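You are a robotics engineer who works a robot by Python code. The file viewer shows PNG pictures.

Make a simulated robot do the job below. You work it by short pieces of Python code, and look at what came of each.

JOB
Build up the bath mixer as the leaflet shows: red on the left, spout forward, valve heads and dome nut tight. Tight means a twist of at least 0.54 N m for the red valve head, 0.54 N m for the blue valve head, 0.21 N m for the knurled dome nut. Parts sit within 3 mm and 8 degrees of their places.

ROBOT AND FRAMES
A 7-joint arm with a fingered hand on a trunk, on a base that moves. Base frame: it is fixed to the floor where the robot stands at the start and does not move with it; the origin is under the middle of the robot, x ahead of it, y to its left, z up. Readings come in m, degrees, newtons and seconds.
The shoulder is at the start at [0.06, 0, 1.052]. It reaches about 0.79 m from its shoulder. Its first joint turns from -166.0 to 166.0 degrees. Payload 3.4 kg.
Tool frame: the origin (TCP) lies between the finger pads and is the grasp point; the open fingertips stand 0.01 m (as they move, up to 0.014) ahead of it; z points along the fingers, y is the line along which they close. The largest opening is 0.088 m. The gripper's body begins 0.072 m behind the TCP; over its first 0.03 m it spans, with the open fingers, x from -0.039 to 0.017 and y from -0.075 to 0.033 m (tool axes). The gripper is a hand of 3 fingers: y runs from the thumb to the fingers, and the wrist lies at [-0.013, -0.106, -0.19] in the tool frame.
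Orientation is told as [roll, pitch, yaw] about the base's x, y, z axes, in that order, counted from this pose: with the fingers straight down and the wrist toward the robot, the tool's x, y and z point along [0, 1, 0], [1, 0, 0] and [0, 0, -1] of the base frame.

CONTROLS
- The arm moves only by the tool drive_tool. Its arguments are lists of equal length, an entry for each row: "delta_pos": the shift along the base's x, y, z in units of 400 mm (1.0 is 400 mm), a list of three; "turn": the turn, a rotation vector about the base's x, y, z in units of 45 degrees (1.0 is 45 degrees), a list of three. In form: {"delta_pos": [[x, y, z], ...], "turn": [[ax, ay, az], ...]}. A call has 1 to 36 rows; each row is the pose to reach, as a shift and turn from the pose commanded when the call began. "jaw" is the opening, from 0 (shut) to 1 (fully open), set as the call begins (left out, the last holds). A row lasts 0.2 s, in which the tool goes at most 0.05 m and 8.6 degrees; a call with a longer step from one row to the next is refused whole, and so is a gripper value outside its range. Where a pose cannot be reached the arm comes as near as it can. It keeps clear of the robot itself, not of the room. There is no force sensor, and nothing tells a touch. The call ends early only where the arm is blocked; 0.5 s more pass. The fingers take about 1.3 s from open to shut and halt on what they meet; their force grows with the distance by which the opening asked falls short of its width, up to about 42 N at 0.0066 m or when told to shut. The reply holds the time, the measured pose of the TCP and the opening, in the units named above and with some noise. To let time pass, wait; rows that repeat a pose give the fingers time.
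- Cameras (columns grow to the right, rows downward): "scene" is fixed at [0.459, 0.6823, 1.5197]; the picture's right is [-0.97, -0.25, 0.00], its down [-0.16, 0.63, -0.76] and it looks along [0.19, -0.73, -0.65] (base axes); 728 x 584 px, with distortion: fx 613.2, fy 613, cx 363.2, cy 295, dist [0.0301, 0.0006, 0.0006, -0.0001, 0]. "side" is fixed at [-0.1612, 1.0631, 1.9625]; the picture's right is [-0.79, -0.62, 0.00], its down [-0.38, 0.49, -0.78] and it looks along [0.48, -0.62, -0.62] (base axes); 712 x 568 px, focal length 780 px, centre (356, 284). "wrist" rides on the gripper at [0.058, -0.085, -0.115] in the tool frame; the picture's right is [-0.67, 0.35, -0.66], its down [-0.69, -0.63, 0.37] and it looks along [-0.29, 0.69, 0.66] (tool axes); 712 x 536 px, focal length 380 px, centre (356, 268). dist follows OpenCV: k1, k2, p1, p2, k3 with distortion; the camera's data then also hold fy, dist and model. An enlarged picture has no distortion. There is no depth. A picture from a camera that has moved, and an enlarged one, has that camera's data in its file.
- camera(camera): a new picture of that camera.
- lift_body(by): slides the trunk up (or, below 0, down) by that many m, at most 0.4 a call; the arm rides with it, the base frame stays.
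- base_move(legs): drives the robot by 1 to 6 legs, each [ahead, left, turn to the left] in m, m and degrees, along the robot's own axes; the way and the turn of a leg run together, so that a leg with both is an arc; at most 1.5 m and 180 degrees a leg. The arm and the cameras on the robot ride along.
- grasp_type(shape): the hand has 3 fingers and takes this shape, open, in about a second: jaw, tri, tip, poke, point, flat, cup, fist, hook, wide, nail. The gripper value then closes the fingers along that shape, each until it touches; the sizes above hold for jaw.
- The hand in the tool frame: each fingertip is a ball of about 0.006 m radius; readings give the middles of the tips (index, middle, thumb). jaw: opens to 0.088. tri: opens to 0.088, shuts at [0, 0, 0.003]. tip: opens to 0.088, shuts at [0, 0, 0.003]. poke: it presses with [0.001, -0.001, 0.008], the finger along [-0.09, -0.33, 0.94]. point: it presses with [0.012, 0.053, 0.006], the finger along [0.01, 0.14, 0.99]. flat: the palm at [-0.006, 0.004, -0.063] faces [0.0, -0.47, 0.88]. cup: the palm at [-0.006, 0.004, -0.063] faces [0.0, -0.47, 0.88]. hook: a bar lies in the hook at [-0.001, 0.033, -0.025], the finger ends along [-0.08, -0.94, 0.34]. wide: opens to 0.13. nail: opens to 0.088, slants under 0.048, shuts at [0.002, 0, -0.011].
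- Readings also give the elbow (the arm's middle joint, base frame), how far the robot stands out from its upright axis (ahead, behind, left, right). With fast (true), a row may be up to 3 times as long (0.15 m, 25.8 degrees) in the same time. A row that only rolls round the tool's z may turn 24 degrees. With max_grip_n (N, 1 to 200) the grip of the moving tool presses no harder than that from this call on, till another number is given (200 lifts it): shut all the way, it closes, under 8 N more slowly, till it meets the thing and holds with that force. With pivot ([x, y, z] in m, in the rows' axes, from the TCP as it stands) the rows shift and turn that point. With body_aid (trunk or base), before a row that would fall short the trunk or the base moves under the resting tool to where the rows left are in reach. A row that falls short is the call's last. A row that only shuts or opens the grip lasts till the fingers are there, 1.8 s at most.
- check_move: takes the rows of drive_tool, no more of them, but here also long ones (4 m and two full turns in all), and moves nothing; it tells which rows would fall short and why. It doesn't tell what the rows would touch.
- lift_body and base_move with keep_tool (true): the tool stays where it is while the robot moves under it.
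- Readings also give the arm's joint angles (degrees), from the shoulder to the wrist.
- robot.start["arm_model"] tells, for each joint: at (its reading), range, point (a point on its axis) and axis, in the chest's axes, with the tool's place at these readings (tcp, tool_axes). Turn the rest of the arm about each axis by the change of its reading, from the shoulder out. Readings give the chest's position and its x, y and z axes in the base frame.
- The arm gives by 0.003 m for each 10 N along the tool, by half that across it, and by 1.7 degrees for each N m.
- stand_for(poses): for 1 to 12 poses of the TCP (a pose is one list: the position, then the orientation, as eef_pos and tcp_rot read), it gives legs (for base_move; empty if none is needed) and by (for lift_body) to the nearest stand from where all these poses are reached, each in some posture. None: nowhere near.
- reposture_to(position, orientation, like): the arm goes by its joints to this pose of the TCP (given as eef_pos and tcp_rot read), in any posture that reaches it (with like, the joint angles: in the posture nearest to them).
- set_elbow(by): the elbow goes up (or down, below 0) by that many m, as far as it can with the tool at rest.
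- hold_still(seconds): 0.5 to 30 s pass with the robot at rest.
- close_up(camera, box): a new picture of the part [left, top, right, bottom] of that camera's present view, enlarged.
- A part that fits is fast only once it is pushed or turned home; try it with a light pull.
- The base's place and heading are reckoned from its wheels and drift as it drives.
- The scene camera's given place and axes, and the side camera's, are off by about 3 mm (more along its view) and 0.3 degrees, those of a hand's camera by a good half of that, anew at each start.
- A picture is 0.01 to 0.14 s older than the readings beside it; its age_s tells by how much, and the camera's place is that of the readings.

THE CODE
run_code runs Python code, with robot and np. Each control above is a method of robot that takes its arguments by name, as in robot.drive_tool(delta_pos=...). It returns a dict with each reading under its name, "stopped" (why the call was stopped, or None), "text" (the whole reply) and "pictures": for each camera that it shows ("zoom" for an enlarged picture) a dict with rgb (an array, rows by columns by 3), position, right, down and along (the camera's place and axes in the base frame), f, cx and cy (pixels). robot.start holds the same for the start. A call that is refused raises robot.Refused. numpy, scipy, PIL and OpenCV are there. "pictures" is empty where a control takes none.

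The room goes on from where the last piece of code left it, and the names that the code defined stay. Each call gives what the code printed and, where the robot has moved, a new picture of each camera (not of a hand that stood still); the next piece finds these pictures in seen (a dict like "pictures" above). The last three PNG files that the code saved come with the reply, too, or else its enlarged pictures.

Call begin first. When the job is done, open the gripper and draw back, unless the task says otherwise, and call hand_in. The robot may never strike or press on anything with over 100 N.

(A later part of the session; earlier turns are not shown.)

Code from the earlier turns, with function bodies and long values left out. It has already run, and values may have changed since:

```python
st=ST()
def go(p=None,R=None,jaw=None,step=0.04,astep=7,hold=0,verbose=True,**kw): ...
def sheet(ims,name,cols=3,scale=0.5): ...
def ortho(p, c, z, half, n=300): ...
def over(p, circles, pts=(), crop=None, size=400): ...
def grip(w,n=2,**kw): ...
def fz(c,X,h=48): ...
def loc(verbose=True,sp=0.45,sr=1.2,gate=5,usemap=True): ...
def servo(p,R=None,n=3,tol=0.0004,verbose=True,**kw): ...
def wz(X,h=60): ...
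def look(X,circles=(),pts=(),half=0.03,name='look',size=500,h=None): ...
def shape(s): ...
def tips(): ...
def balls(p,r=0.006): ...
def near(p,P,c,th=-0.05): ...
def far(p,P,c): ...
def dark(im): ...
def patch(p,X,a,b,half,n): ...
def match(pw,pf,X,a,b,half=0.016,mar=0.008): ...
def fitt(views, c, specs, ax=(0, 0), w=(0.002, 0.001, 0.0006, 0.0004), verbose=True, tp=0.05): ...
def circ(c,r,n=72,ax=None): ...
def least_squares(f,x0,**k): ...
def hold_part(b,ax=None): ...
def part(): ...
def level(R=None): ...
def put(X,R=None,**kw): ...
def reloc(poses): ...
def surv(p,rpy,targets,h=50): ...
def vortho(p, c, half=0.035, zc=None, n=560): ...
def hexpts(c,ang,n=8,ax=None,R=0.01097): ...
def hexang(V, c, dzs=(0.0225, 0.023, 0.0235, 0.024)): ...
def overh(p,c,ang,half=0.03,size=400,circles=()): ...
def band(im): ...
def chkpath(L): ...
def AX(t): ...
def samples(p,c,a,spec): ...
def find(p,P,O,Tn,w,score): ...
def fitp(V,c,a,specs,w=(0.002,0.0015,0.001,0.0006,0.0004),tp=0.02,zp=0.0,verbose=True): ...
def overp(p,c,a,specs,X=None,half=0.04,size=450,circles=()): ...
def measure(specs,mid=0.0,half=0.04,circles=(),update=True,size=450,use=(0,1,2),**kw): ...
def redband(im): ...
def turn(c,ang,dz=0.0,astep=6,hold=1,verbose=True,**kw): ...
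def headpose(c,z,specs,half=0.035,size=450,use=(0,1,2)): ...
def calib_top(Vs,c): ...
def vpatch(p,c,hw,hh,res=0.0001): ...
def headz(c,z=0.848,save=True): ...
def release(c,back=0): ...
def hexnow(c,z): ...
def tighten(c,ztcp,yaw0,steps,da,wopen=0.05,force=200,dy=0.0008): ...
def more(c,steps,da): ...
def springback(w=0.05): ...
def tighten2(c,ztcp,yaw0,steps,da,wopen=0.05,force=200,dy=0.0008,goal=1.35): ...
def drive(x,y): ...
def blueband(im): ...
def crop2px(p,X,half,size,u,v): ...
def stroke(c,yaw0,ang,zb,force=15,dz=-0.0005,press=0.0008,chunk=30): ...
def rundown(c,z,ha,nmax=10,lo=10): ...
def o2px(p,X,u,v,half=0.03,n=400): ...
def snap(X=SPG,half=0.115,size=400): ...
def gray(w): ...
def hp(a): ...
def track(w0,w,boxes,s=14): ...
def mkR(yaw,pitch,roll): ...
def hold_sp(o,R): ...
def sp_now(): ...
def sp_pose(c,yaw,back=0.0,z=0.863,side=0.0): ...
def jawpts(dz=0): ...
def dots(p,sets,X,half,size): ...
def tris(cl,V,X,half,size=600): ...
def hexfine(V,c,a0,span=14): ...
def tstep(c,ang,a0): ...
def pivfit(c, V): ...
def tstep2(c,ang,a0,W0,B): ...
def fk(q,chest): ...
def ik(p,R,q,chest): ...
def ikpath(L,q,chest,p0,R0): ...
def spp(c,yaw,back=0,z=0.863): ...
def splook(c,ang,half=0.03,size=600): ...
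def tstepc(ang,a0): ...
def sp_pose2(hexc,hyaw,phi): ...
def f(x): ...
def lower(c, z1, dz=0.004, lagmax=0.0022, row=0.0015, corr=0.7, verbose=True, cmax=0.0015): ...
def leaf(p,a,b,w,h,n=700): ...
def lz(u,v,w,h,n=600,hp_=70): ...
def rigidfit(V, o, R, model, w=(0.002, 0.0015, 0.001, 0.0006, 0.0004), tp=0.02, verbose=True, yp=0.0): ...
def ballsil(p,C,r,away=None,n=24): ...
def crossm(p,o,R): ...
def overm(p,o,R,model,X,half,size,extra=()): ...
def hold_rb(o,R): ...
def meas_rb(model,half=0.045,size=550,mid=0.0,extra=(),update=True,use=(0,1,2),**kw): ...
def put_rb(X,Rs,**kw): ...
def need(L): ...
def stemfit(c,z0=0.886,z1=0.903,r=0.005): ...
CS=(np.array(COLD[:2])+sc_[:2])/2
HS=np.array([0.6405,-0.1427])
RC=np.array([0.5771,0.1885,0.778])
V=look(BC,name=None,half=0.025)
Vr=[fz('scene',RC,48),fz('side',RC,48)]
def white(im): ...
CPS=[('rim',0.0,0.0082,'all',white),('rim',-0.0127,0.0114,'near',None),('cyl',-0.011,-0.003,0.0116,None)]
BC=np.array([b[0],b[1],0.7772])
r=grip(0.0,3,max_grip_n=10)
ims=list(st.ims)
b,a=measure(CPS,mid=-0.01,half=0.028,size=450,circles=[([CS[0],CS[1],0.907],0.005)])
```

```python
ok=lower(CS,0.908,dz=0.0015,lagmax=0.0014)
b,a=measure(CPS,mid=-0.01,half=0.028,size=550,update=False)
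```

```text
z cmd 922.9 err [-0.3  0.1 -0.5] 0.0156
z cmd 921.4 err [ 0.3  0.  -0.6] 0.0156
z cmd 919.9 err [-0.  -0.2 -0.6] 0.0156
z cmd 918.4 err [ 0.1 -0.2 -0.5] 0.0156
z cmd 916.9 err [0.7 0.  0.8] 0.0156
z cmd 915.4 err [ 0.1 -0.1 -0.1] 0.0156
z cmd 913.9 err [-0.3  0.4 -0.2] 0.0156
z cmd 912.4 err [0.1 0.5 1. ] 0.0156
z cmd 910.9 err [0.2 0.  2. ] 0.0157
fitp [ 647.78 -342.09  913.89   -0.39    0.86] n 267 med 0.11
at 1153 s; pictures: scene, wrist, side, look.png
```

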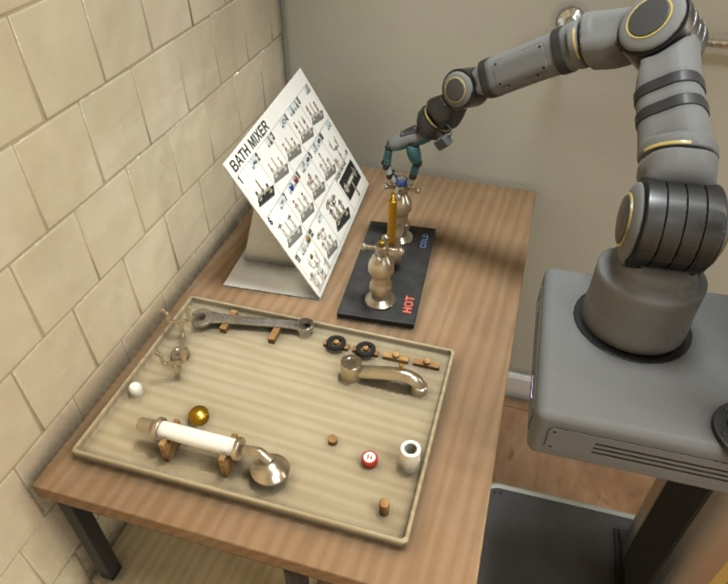

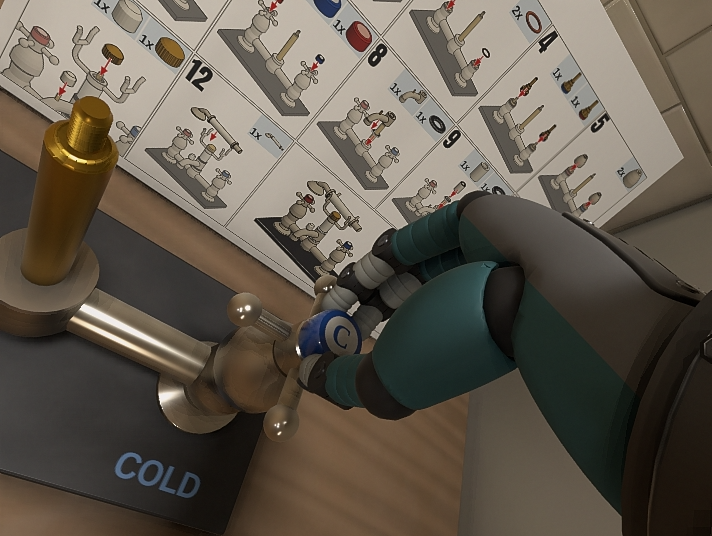

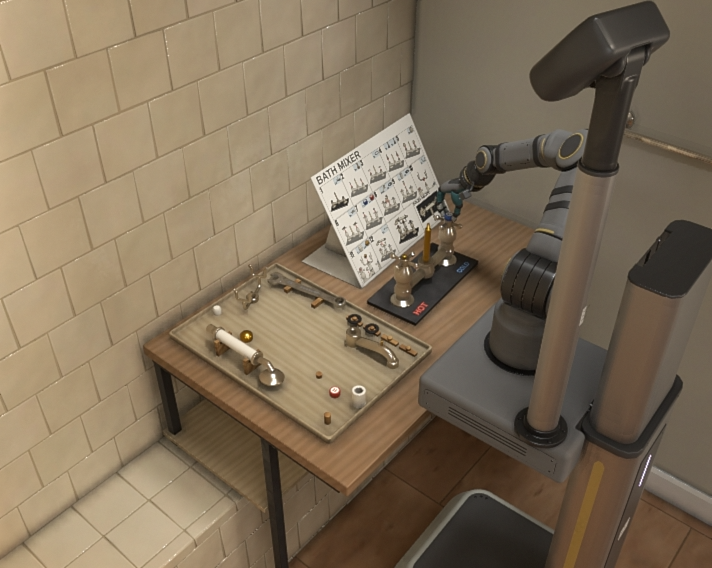

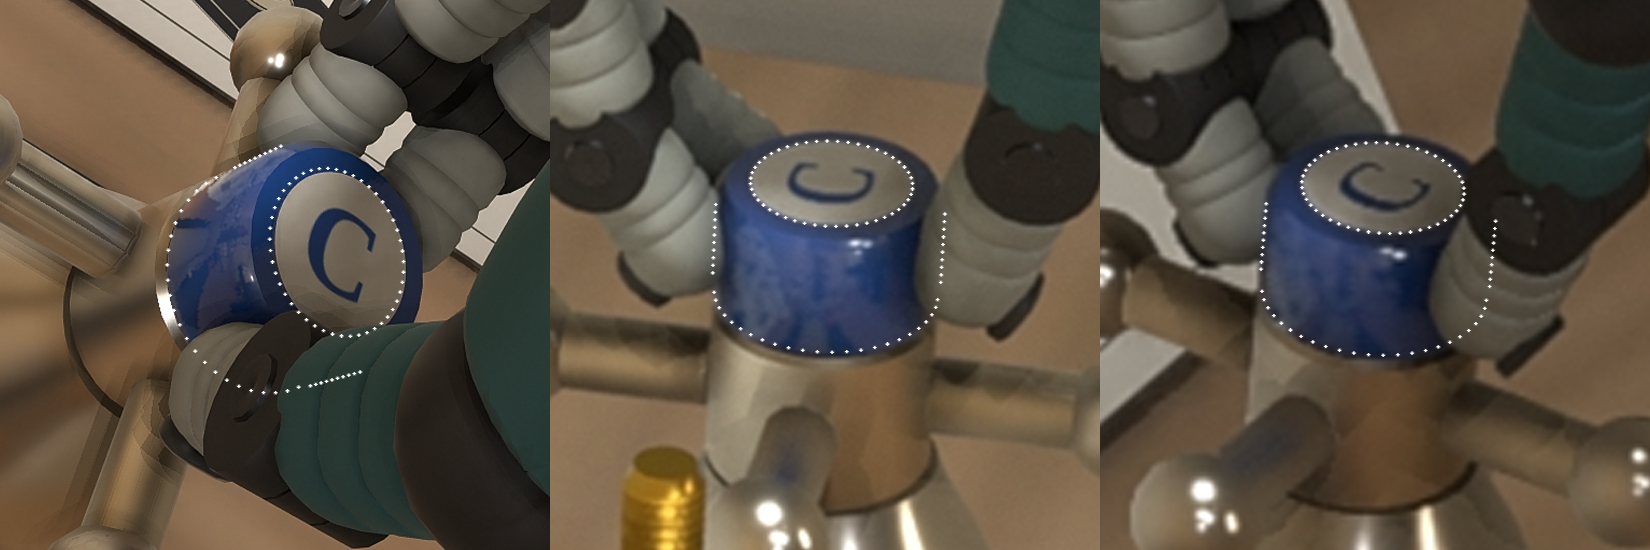

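```python
def capz(c=CS,spec=None):
    g,ga=part();X=np.array([c[0],c[1],0.908]);V=look(X,name=None,half=0.028);b,a=fitp(V,np.array([c[0],c[1],g[2]+0.0005]),np.array([0,0,1.]),spec or CPS,tp=0.1,verbose=False);return b,a,V
grip(0.0,2,max_grip_n=14)
for dz in (-0.0015,-0.0015,0.003,0.003,0.002,0.002):
    go(st.p+[0,0,dz],step=0.001,hold=2,verbose=False);loc(verbose=False);b,a,V=capz()
    print('cmd %.1f'%((st.p+st.R@st.hb)[2]*1e3),'hand %.1f'%(part()[0][2]*1e3),'cap',np.round(b*1e3,2),st.last['opening'])
sheet([overp(p,b,a,CPS,b-[0,0,0.01],0.028,450,()) for p in V],'look',3,1)
```

```text
cmd 909.4 hand 912.5 cap [ 647.91 -342.1   913.82] 0.0158
cmd 907.9 hand 912.2 cap [ 647.9  -342.15  913.78] 0.0164
cmd 910.9 hand 912.4 cap [ 647.89 -342.16  913.79] 0.0166
cmd 913.9 hand 913.7 cap [ 647.76 -342.11  914.18] 0.0166
cmd 915.9 hand 914.1 cap [ 647.81 -342.21  914.13] 0.0162
cmd 917.9 hand 914.6 cap [ 647.7  -342.17  914.19] 0.0155
at 1159 s; pictures: scene, wrist, side, look.png
```

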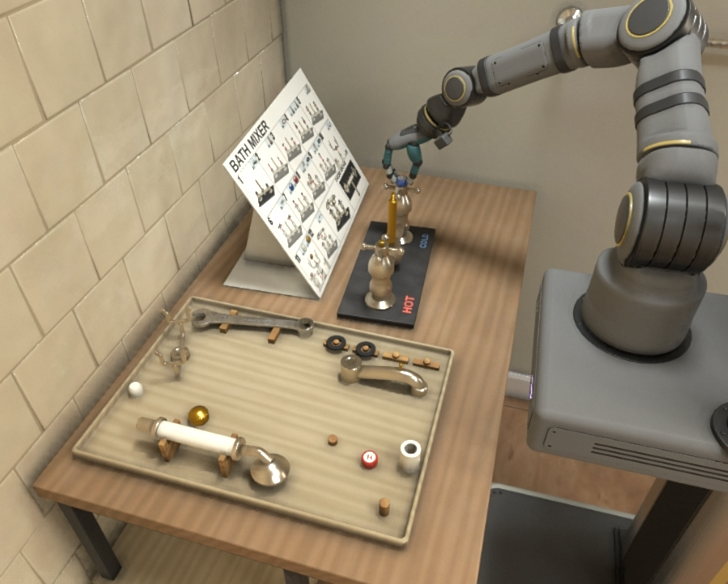

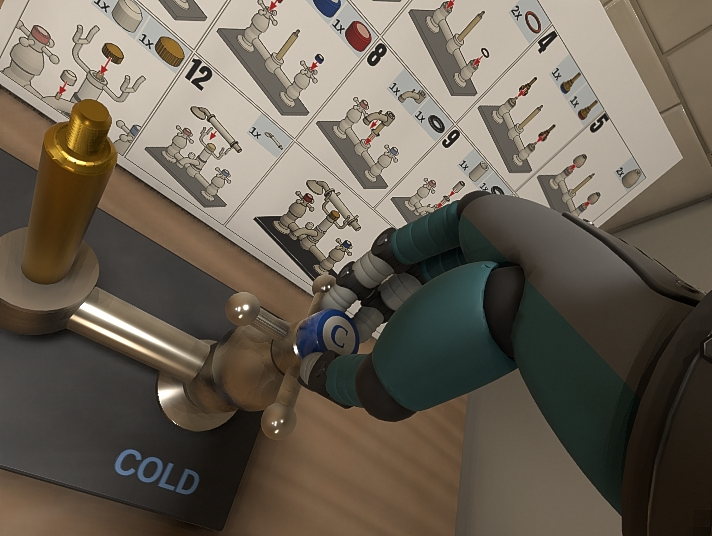

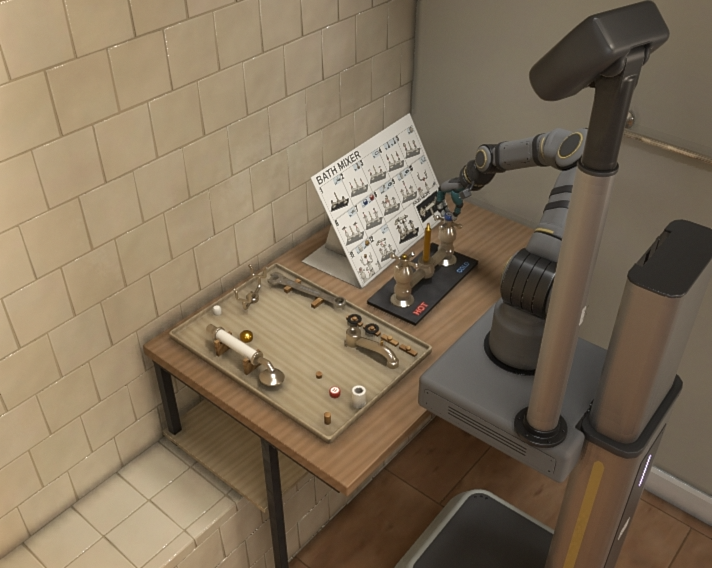

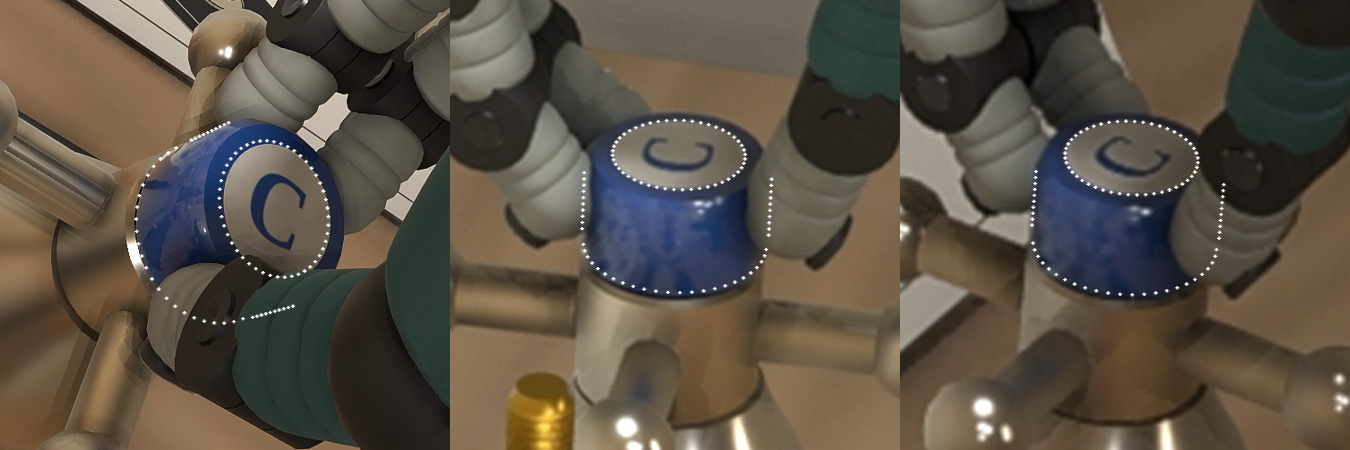

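```python
go(st.p+[0,0,-0.0045],step=0.0015,hold=1,verbose=False)
grip(0.036,3,max_grip_n=8)
go(st.p+[0,0,0.07],step=0.012,verbose=False)
need([([0.64,-0.05,0.98],[0,0,10]),([0.58,0.18,0.88],[0,0,75]),(RC,[0,0,75]),([0.6,0.1,0.96],[0,0,40]),([0.64,-0.143,0.96],[0,0,-18]),([0.64,-0.143,0.91],[0,0,-18])])
go([0.64,-0.05,0.98],[0,0,10],verbose=False);go([0.58,0.18,0.88],[0,0,75],verbose=False)
servo(RC+[0,0,0.035],[0,0,75],step=0.02)
V=look(RC,name=None,half=0.025)
b,a=fitp(V[1:],RC,np.array([0,0,1.]),CPS,tp=0.5)
sheet([overp(p,b,a,CPS,b,0.025,450,()) for p in V]+[ortho(V[0],b,b[2],0.02,450)],'look',4,1)
```

```text
servo 2 [577.6 189.  812.4] [-0.48  0.06 74.98] open 0.0346 q [33.2, 54.4, 49.5, 125.6, -44.0, 3.3, -33.9]
fitp [577.51 188.99 777.96   0.03  -0.68] n 174 med 0.075
at 1172 s; pictures: scene, wrist, side, look.png
```

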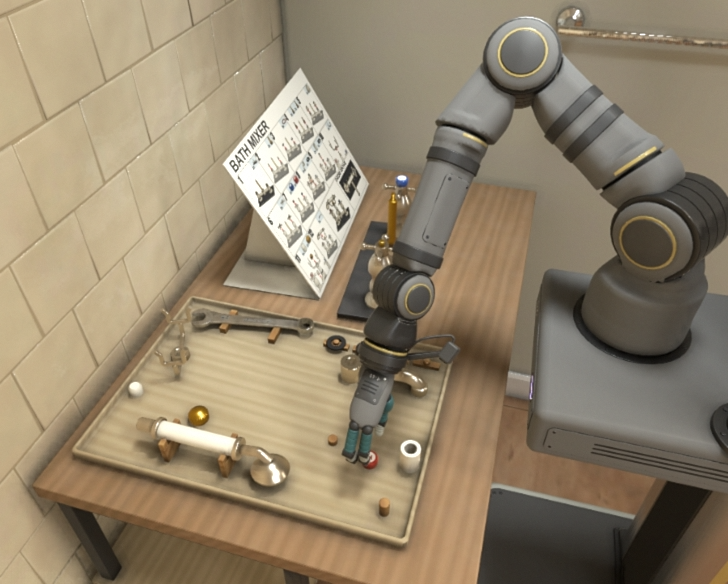

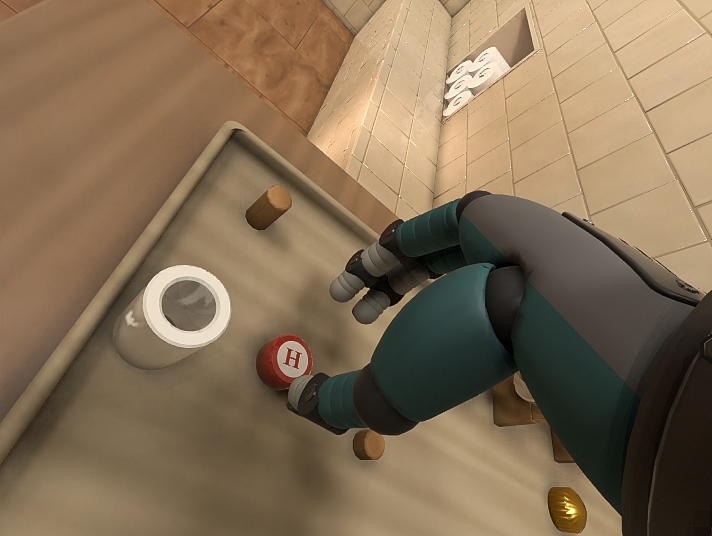

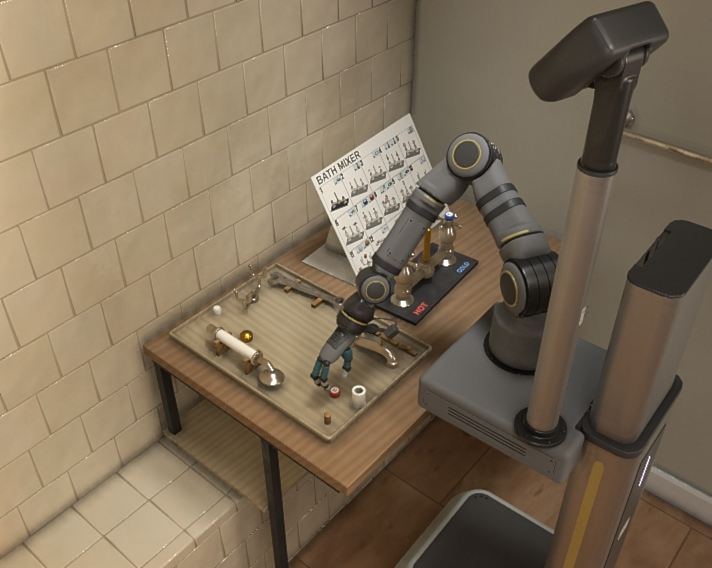

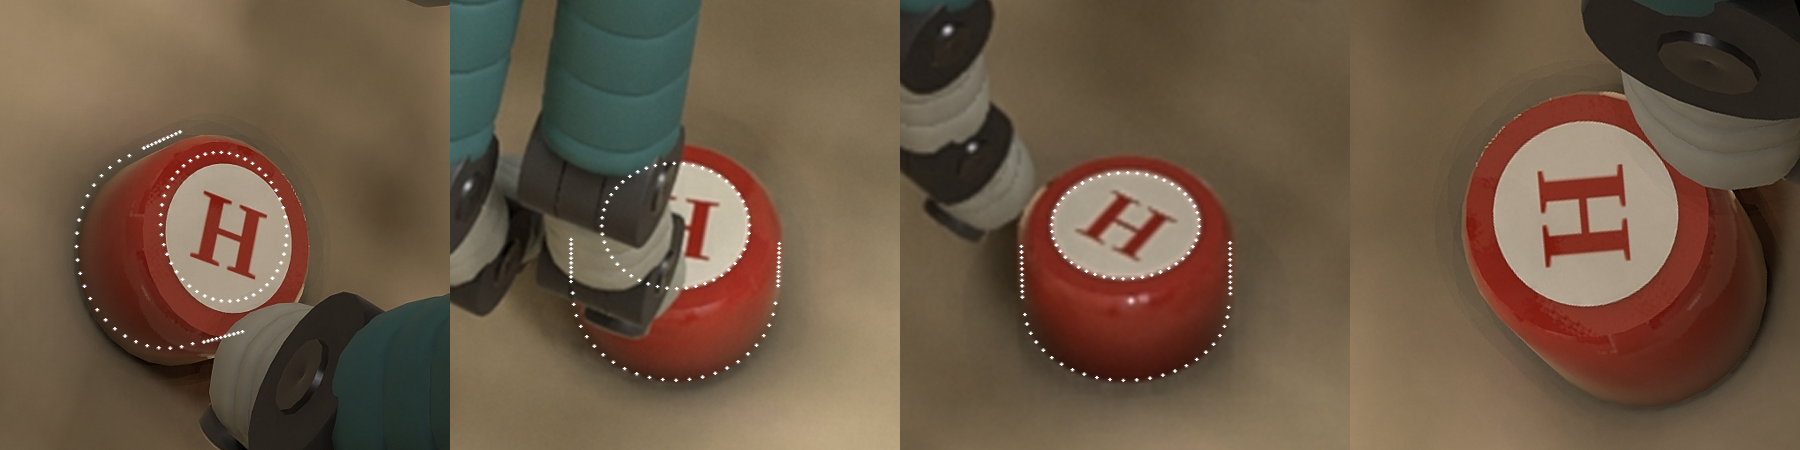

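```python
RC=np.array([0.5780,0.1885,0.7775])
servo(RC+[0,0,-0.0003],[0,0,75],step=0.006)
r=grip(0.0,4,max_grip_n=5);print(r['opening'],r['fingertips'])
r=grip(0.0,3,max_grip_n=10);print(r['opening'],r['fingertips'])
loc();hold_part(RC)
go(st.p+[0,0,0.02],step=0.005,hold=1);loc()
b,a=measure(CPS,mid=-0.005,half=0.025,size=450,w=(0.003,0.002,0.001,0.0006,0.0004));ims=list(st.ims)
go(st.p+[0,0,0.06],step=0.02,verbose=False)
go([0.6,0.1,0.96],[0,0,40],step=0.03,verbose=False);go([0.64,-0.143,0.96],[0,0,-18],step=0.03)
put([HS[0],HS[1],0.928],level(),step=0.012)
b,a=measure(CPS,mid=-0.01,half=0.028,size=450,w=(0.003,0.002,0.001,0.0006,0.0004));ims+=list(st.ims)
put([HS[0],HS[1],0.924],level(),step=0.004)
b,a=measure(CPS,mid=-0.01,half=0.028,size=450,circles=[([HS[0],HS[1],0.907],0.005)])
sheet(ims+st.ims,'look',3,1)
```

```text
servo 2 [578.2 189.2 777.9] [-0.22 -0.26 75.02] open 0.0346 q [28.8, 59.7, 43.3, 122.2, -45.6, -0.7, -35.3]
0.0155 [[0.0074, 0.0134, 0.0032], [-0.0069, 0.014, 0.0032], [-0.0004, -0.0167, 0.0029]]
0.0159 [[0.0074, 0.0134, 0.0032], [-0.0082, 0.0135, 0.0033], [-0.0004, -0.0167, 0.0029]]
loc n 0 corr [0. 0. 0.] p [578.2 189.1 777.8] rpy [-0.23 -0.24 75.03] err [-0.1 -0.1 -0.1]
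t=1178.9 pos=[0.5783 0.1888 0.7977] rot=[-0.3 -0.3 75. ] open=0.0158 stop=None q=[31.4, 57.0, 46.7, 124.0, -44.8, 1.6, -34.6]
loc n 0 corr [0. 0. 0.] p [577.7 188.7 797.6] rpy [-0.26 -0.27 74.98] err [-0.5 -0.5 -0.3]
fitp [578.3  189.64 797.15  -1.78   0.33] n 229 med 0.106
t=1184.2 pos=[ 0.6389 -0.1411  0.9608] rot=[  0.    0.  -17.8] open=0.0145 stop=None q=[69.6, 9.2, 46.7, 131.2, -18.4, 6.0, 9.8]
servo 2 [ 640.2 -141.5  928.8] [  1.54  -0.32 -18.07] open 0.0149 q [49.8, 13.7, 25.8, 131.7, -24.8, -1.1, 16.9]
fitp [ 639.79 -140.8   930.47    0.38   -1.36] n 260 med 0.139
servo 2 [ 640.6 -143.2  922.7] [  0.28  -1.21 -18.08] open 0.0154 q [38.0, 13.8, 14.1, 132.2, -22.1, -3.9, 15.2]
fitp [ 640.25 -141.98  924.3    -0.66    1.5 ] n 254 med 0.105
at 1189 s; pictures: scene, wrist, side, look.png
```

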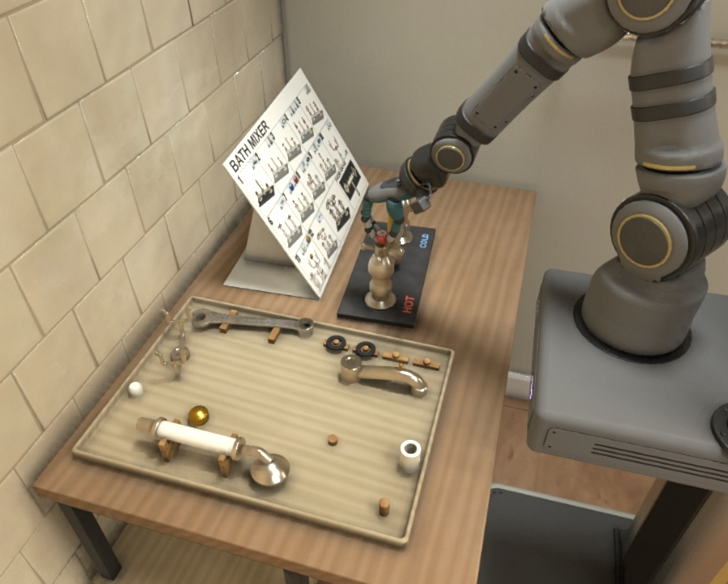

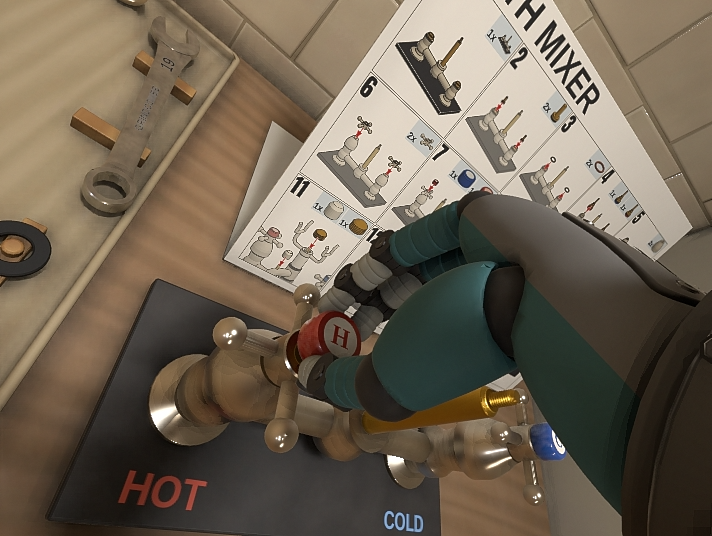

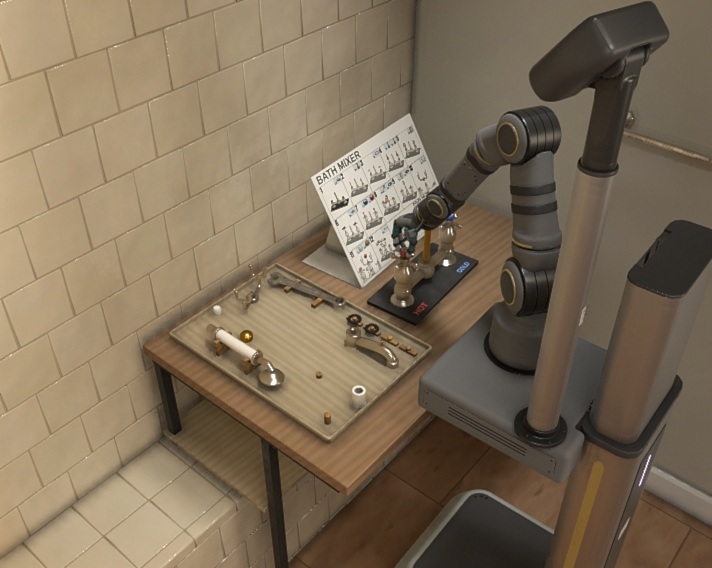

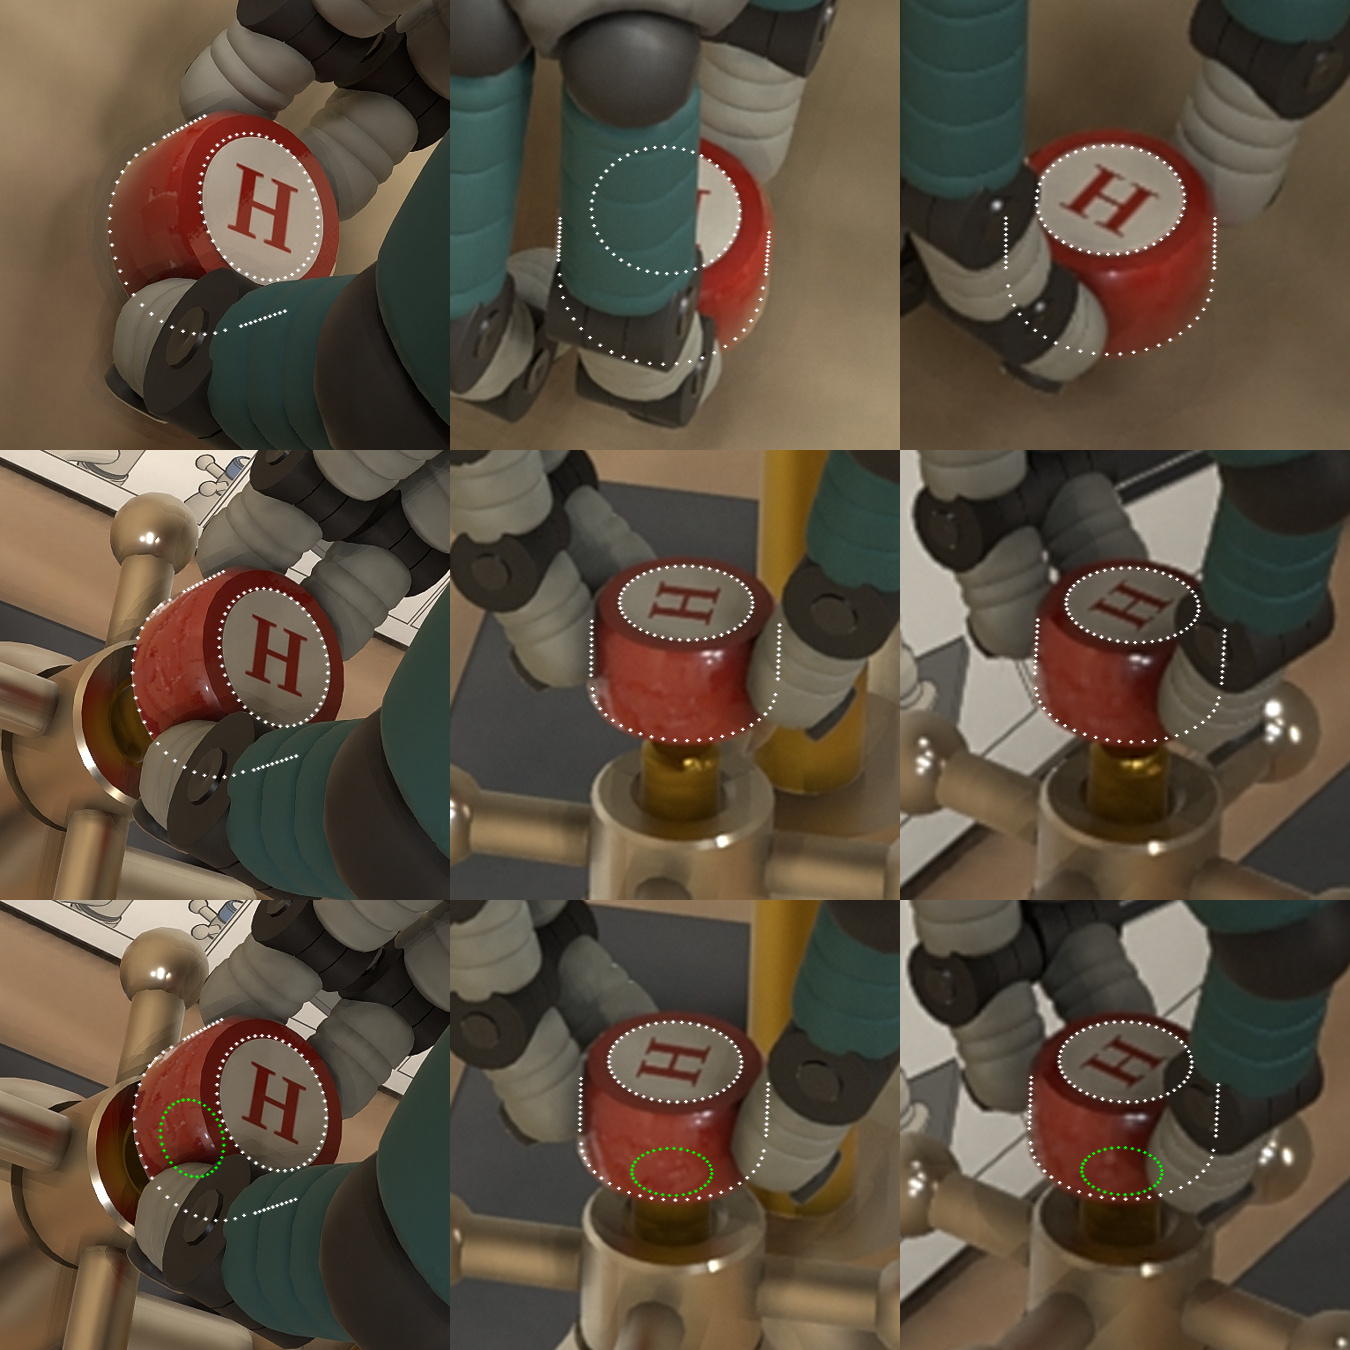

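```python
put([HS[0],HS[1],0.923],step=0.004,n=2)
ok=lower(HS,0.908,dz=0.0015,lagmax=0.0014)
b,a,V=capz(HS);print(np.round(b*1e3,2))
if b[2]<0.9155:
    grip(0.0,2,max_grip_n=14)
    for dz in (-0.0015,-0.0015,0.003,0.003,0.002,0.002):
        go(st.p+[0,0,dz],step=0.001,hold=2,verbose=False);loc(verbose=False);b,a,V=capz(HS)
        print('cmd %.1f'%((st.p+st.R@st.hb)[2]*1e3),'hand %.1f'%(part()[0][2]*1e3),'cap',np.round(b*1e3,2),st.last['opening'])
sheet([overp(p,b,a,CPS,b-[0,0,0.01],0.028,450,()) for p in V],'look',3,1)
```

```text
servo 1 [ 640.8 -143.8  921.8] [  0.28  -1.18 -18.08] open 0.0145 q [37.9, 14.0, 14.0, 132.2, -22.1, -4.0, 15.1]
z cmd 922.0 err [-0.1  0.1 -0.5] 0.0145
z cmd 920.5 err [-0.3  0.4 -0.1] 0.0145
z cmd 919.0 err [0.3 0.2 0.1] 0.0145
z cmd 917.5 err [0.6 0.2 0.8] 0.0155
z cmd 916.0 err [0.1 0.5 0.5] 0.0156
z cmd 914.5 err [-0.2 -0.1  0.5] 0.0156
z cmd 913.0 err [ 0.1 -0.3  0.4] 0.0167
z cmd 911.5 err [ 0.2 -0.2  1.2] 0.0167
z cmd 910.0 err [-0.1  0.2  2.6] 0.0168
[ 640.58 -142.66  913.55]
cmd 908.5 hand 912.0 cap [ 640.49 -142.51  913.71] 0.0157
cmd 907.0 hand 911.8 cap [ 640.59 -142.71  913.52] 0.0157
cmd 910.0 hand 912.7 cap [ 640.51 -142.52  913.71] 0.0159
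cmd 913.0 hand 913.4 cap [ 640.4  -142.56  913.89] 0.0154
cmd 915.0 hand 913.7 cap [ 640.33 -142.42  914.02] 0.0152
cmd 917.0 hand 914.8 cap [ 640.35 -142.56  913.94] 0.0147
at 1203 s; pictures: scene, wrist, side, look.png
```

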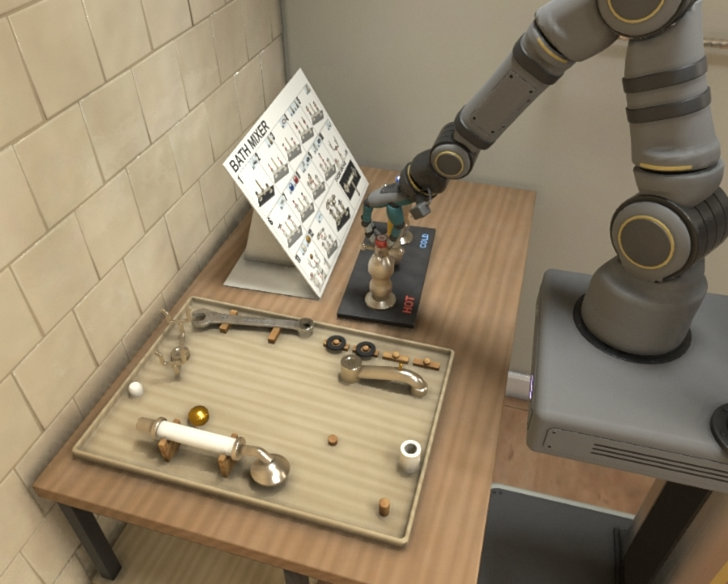

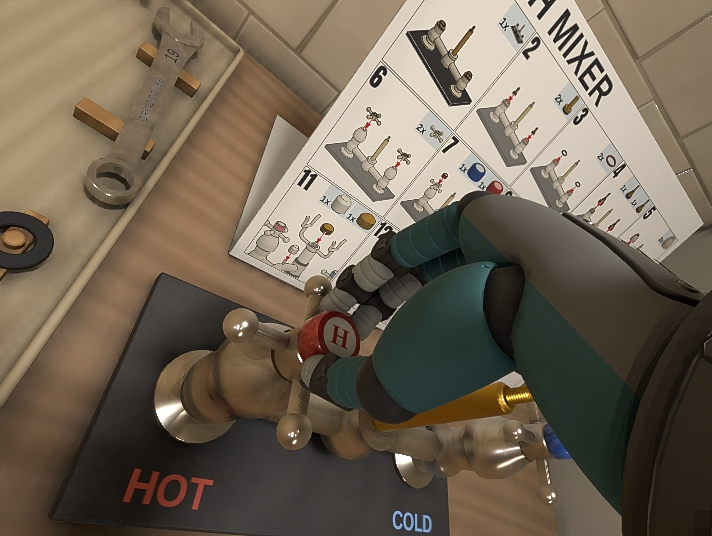

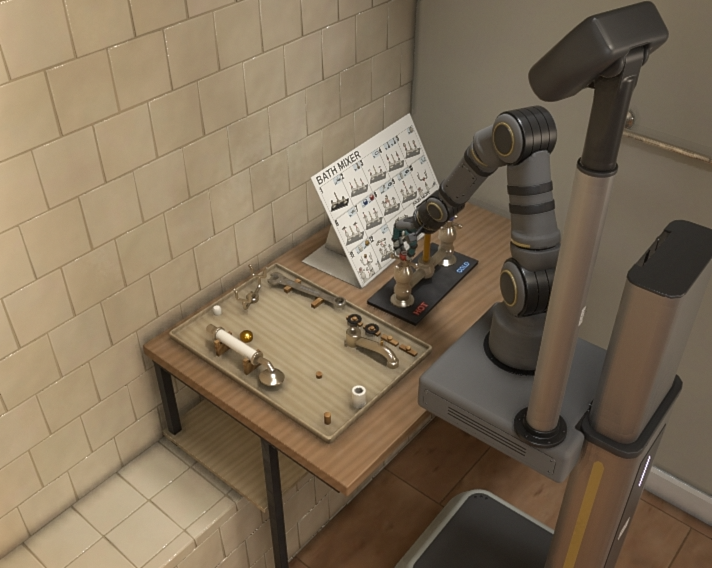

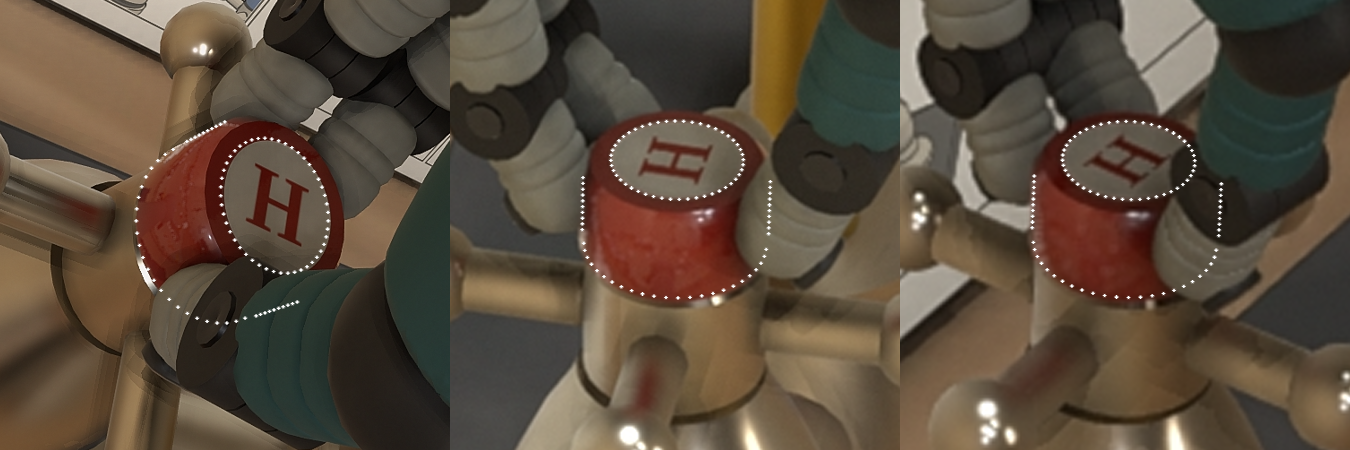

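```python
go(st.p+[0,0,-0.0035],step=0.0015,hold=1,verbose=False)
grip(0.036,3,max_grip_n=8)
go(st.p+[0,0,0.06],step=0.012,verbose=False)
O1=np.array([0.688,-0.018,0.775]);O2=np.array([0.645,-0.017,0.775])
need([([0.68,-0.02,0.96],[0,0,-40]),([0.68,-0.02,0.83],[0,0,-88]),(O1,[0,0,-88])])
go([0.68,-0.02,0.96],[0,0,-40],verbose=False);grip(0.044,1)
servo([0.675,-0.02,0.825],[0,0,-88],step=0.03)
X=(O1+O2)/2;V=look(X,name=None,half=0.045)
sheet([over(p,[(O1,0.017),(O2,0.017)],crop=(X,0.045),size=600) for p in V],'look',3,1)
```

```text
servo 2 [675.8 -20.1 825.5] [ -0.16   0.03 -87.88] open 0.0421 q [5.9, 48.4, 21.3, 101.8, -64.5, 61.3, 145.2]
at 1212 s; pictures: scene, wrist, side, look.png
```

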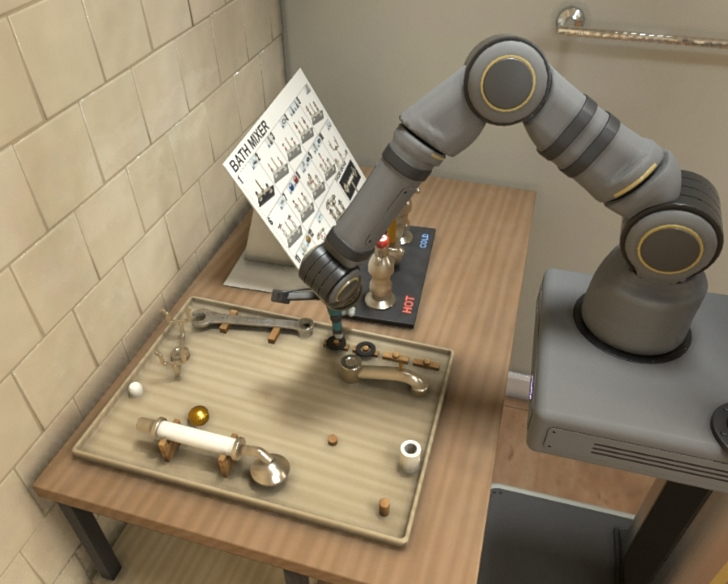

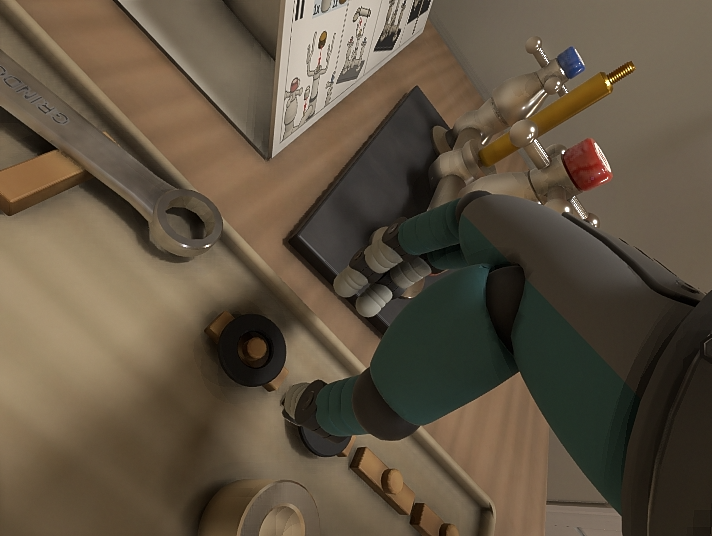

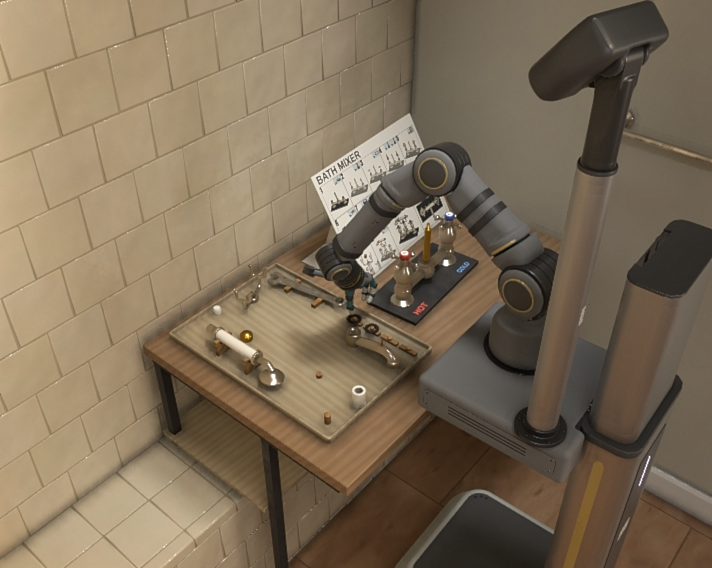

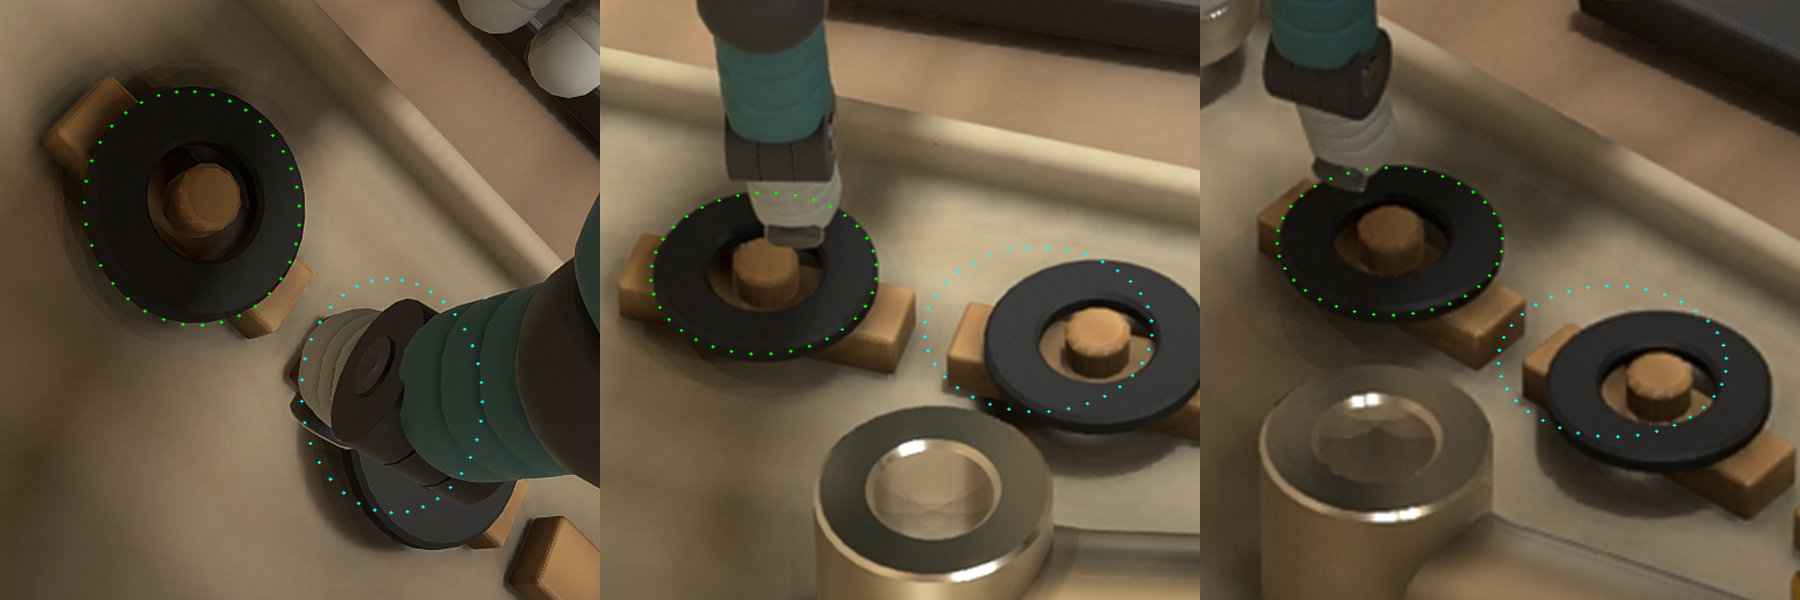

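```python
def lite(im): return -dark(im)
def ors(t,ro=0.017,ri=0.009): return [('rim',t/2-0.0003,ro,'far',dark),('rim',-t/2+0.0003,ro,'near',dark),('rim',t/2-0.0003,ri,'near',lite),('rim',-t/2+0.0003,ri,'far',lite)]
go([0.655,-0.035,0.83],[0,0,-60],hold=1);loc()
O2=np.array([0.636,-0.016,0.775])
V1=look(O1,name=None,half=0.025);V2=look(O2,name=None,half=0.025)
for t in (0.0025,0.003,0.004):
    print(t);b1,a1=fitp(V1,O1-[0,0,0.0015],np.array([0,0,1.]),ors(t),tp=0.5);b2,a2=fitp(V2,O2-[0,0,0.0015],np.array([0,0,1.]),ors(t),tp=0.5)
t=0.003;b1,a1=fitp(V1,b1,a1,ors(t),tp=0.5);b2,a2=fitp(V2,b2,a2,ors(t),tp=0.5)
sheet([overp(p,b1,a1,ors(t),b1,0.025,500,()) for p in V1]+[overp(p,b2,a2,ors(t),b2,0.025,500,()) for p in V2],'look',3,1)
```

```text
t=1213.8 pos=[ 0.6567 -0.0342  0.83  ] rot=[ -0.1  -0.2 -59.7] open=0.0421 stop=None q=[9.0, 37.6, 18.6, 121.4, -87.7, 44.1, 142.4]
loc n 19 corr [-0.4  0.6 -0.5] p [654.6 -34.1 830.1] rpy [ -0.13  -0.07 -59.78] err [-0.4  0.9  0.1]
0.0025
fitp [687.81 -18.04 774.34  -0.11   0.23] n 263 med 0.135
fitp [635.8  -16.31 774.36  -0.03   0.19] n 256 med 0.136
0.003
fitp [687.86 -18.12 774.25   0.28  -0.71] n 270 med 0.106
fitp [635.81 -16.37 774.28   0.2   -0.74] n 271 med 0.124
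0.004
fitp [687.92 -18.07 774.21   1.36  -1.83] n 266 med 0.131
fitp [635.88 -16.4  774.14   0.71  -2.  ] n 270 med 0.126
fitp [687.86 -18.15 774.23   0.31  -0.72] n 270 med 0.105
fitp [635.85 -16.31 774.33   0.56  -0.61] n 271 med 0.107
at 1214 s; pictures: scene, wrist, side, look.png
```

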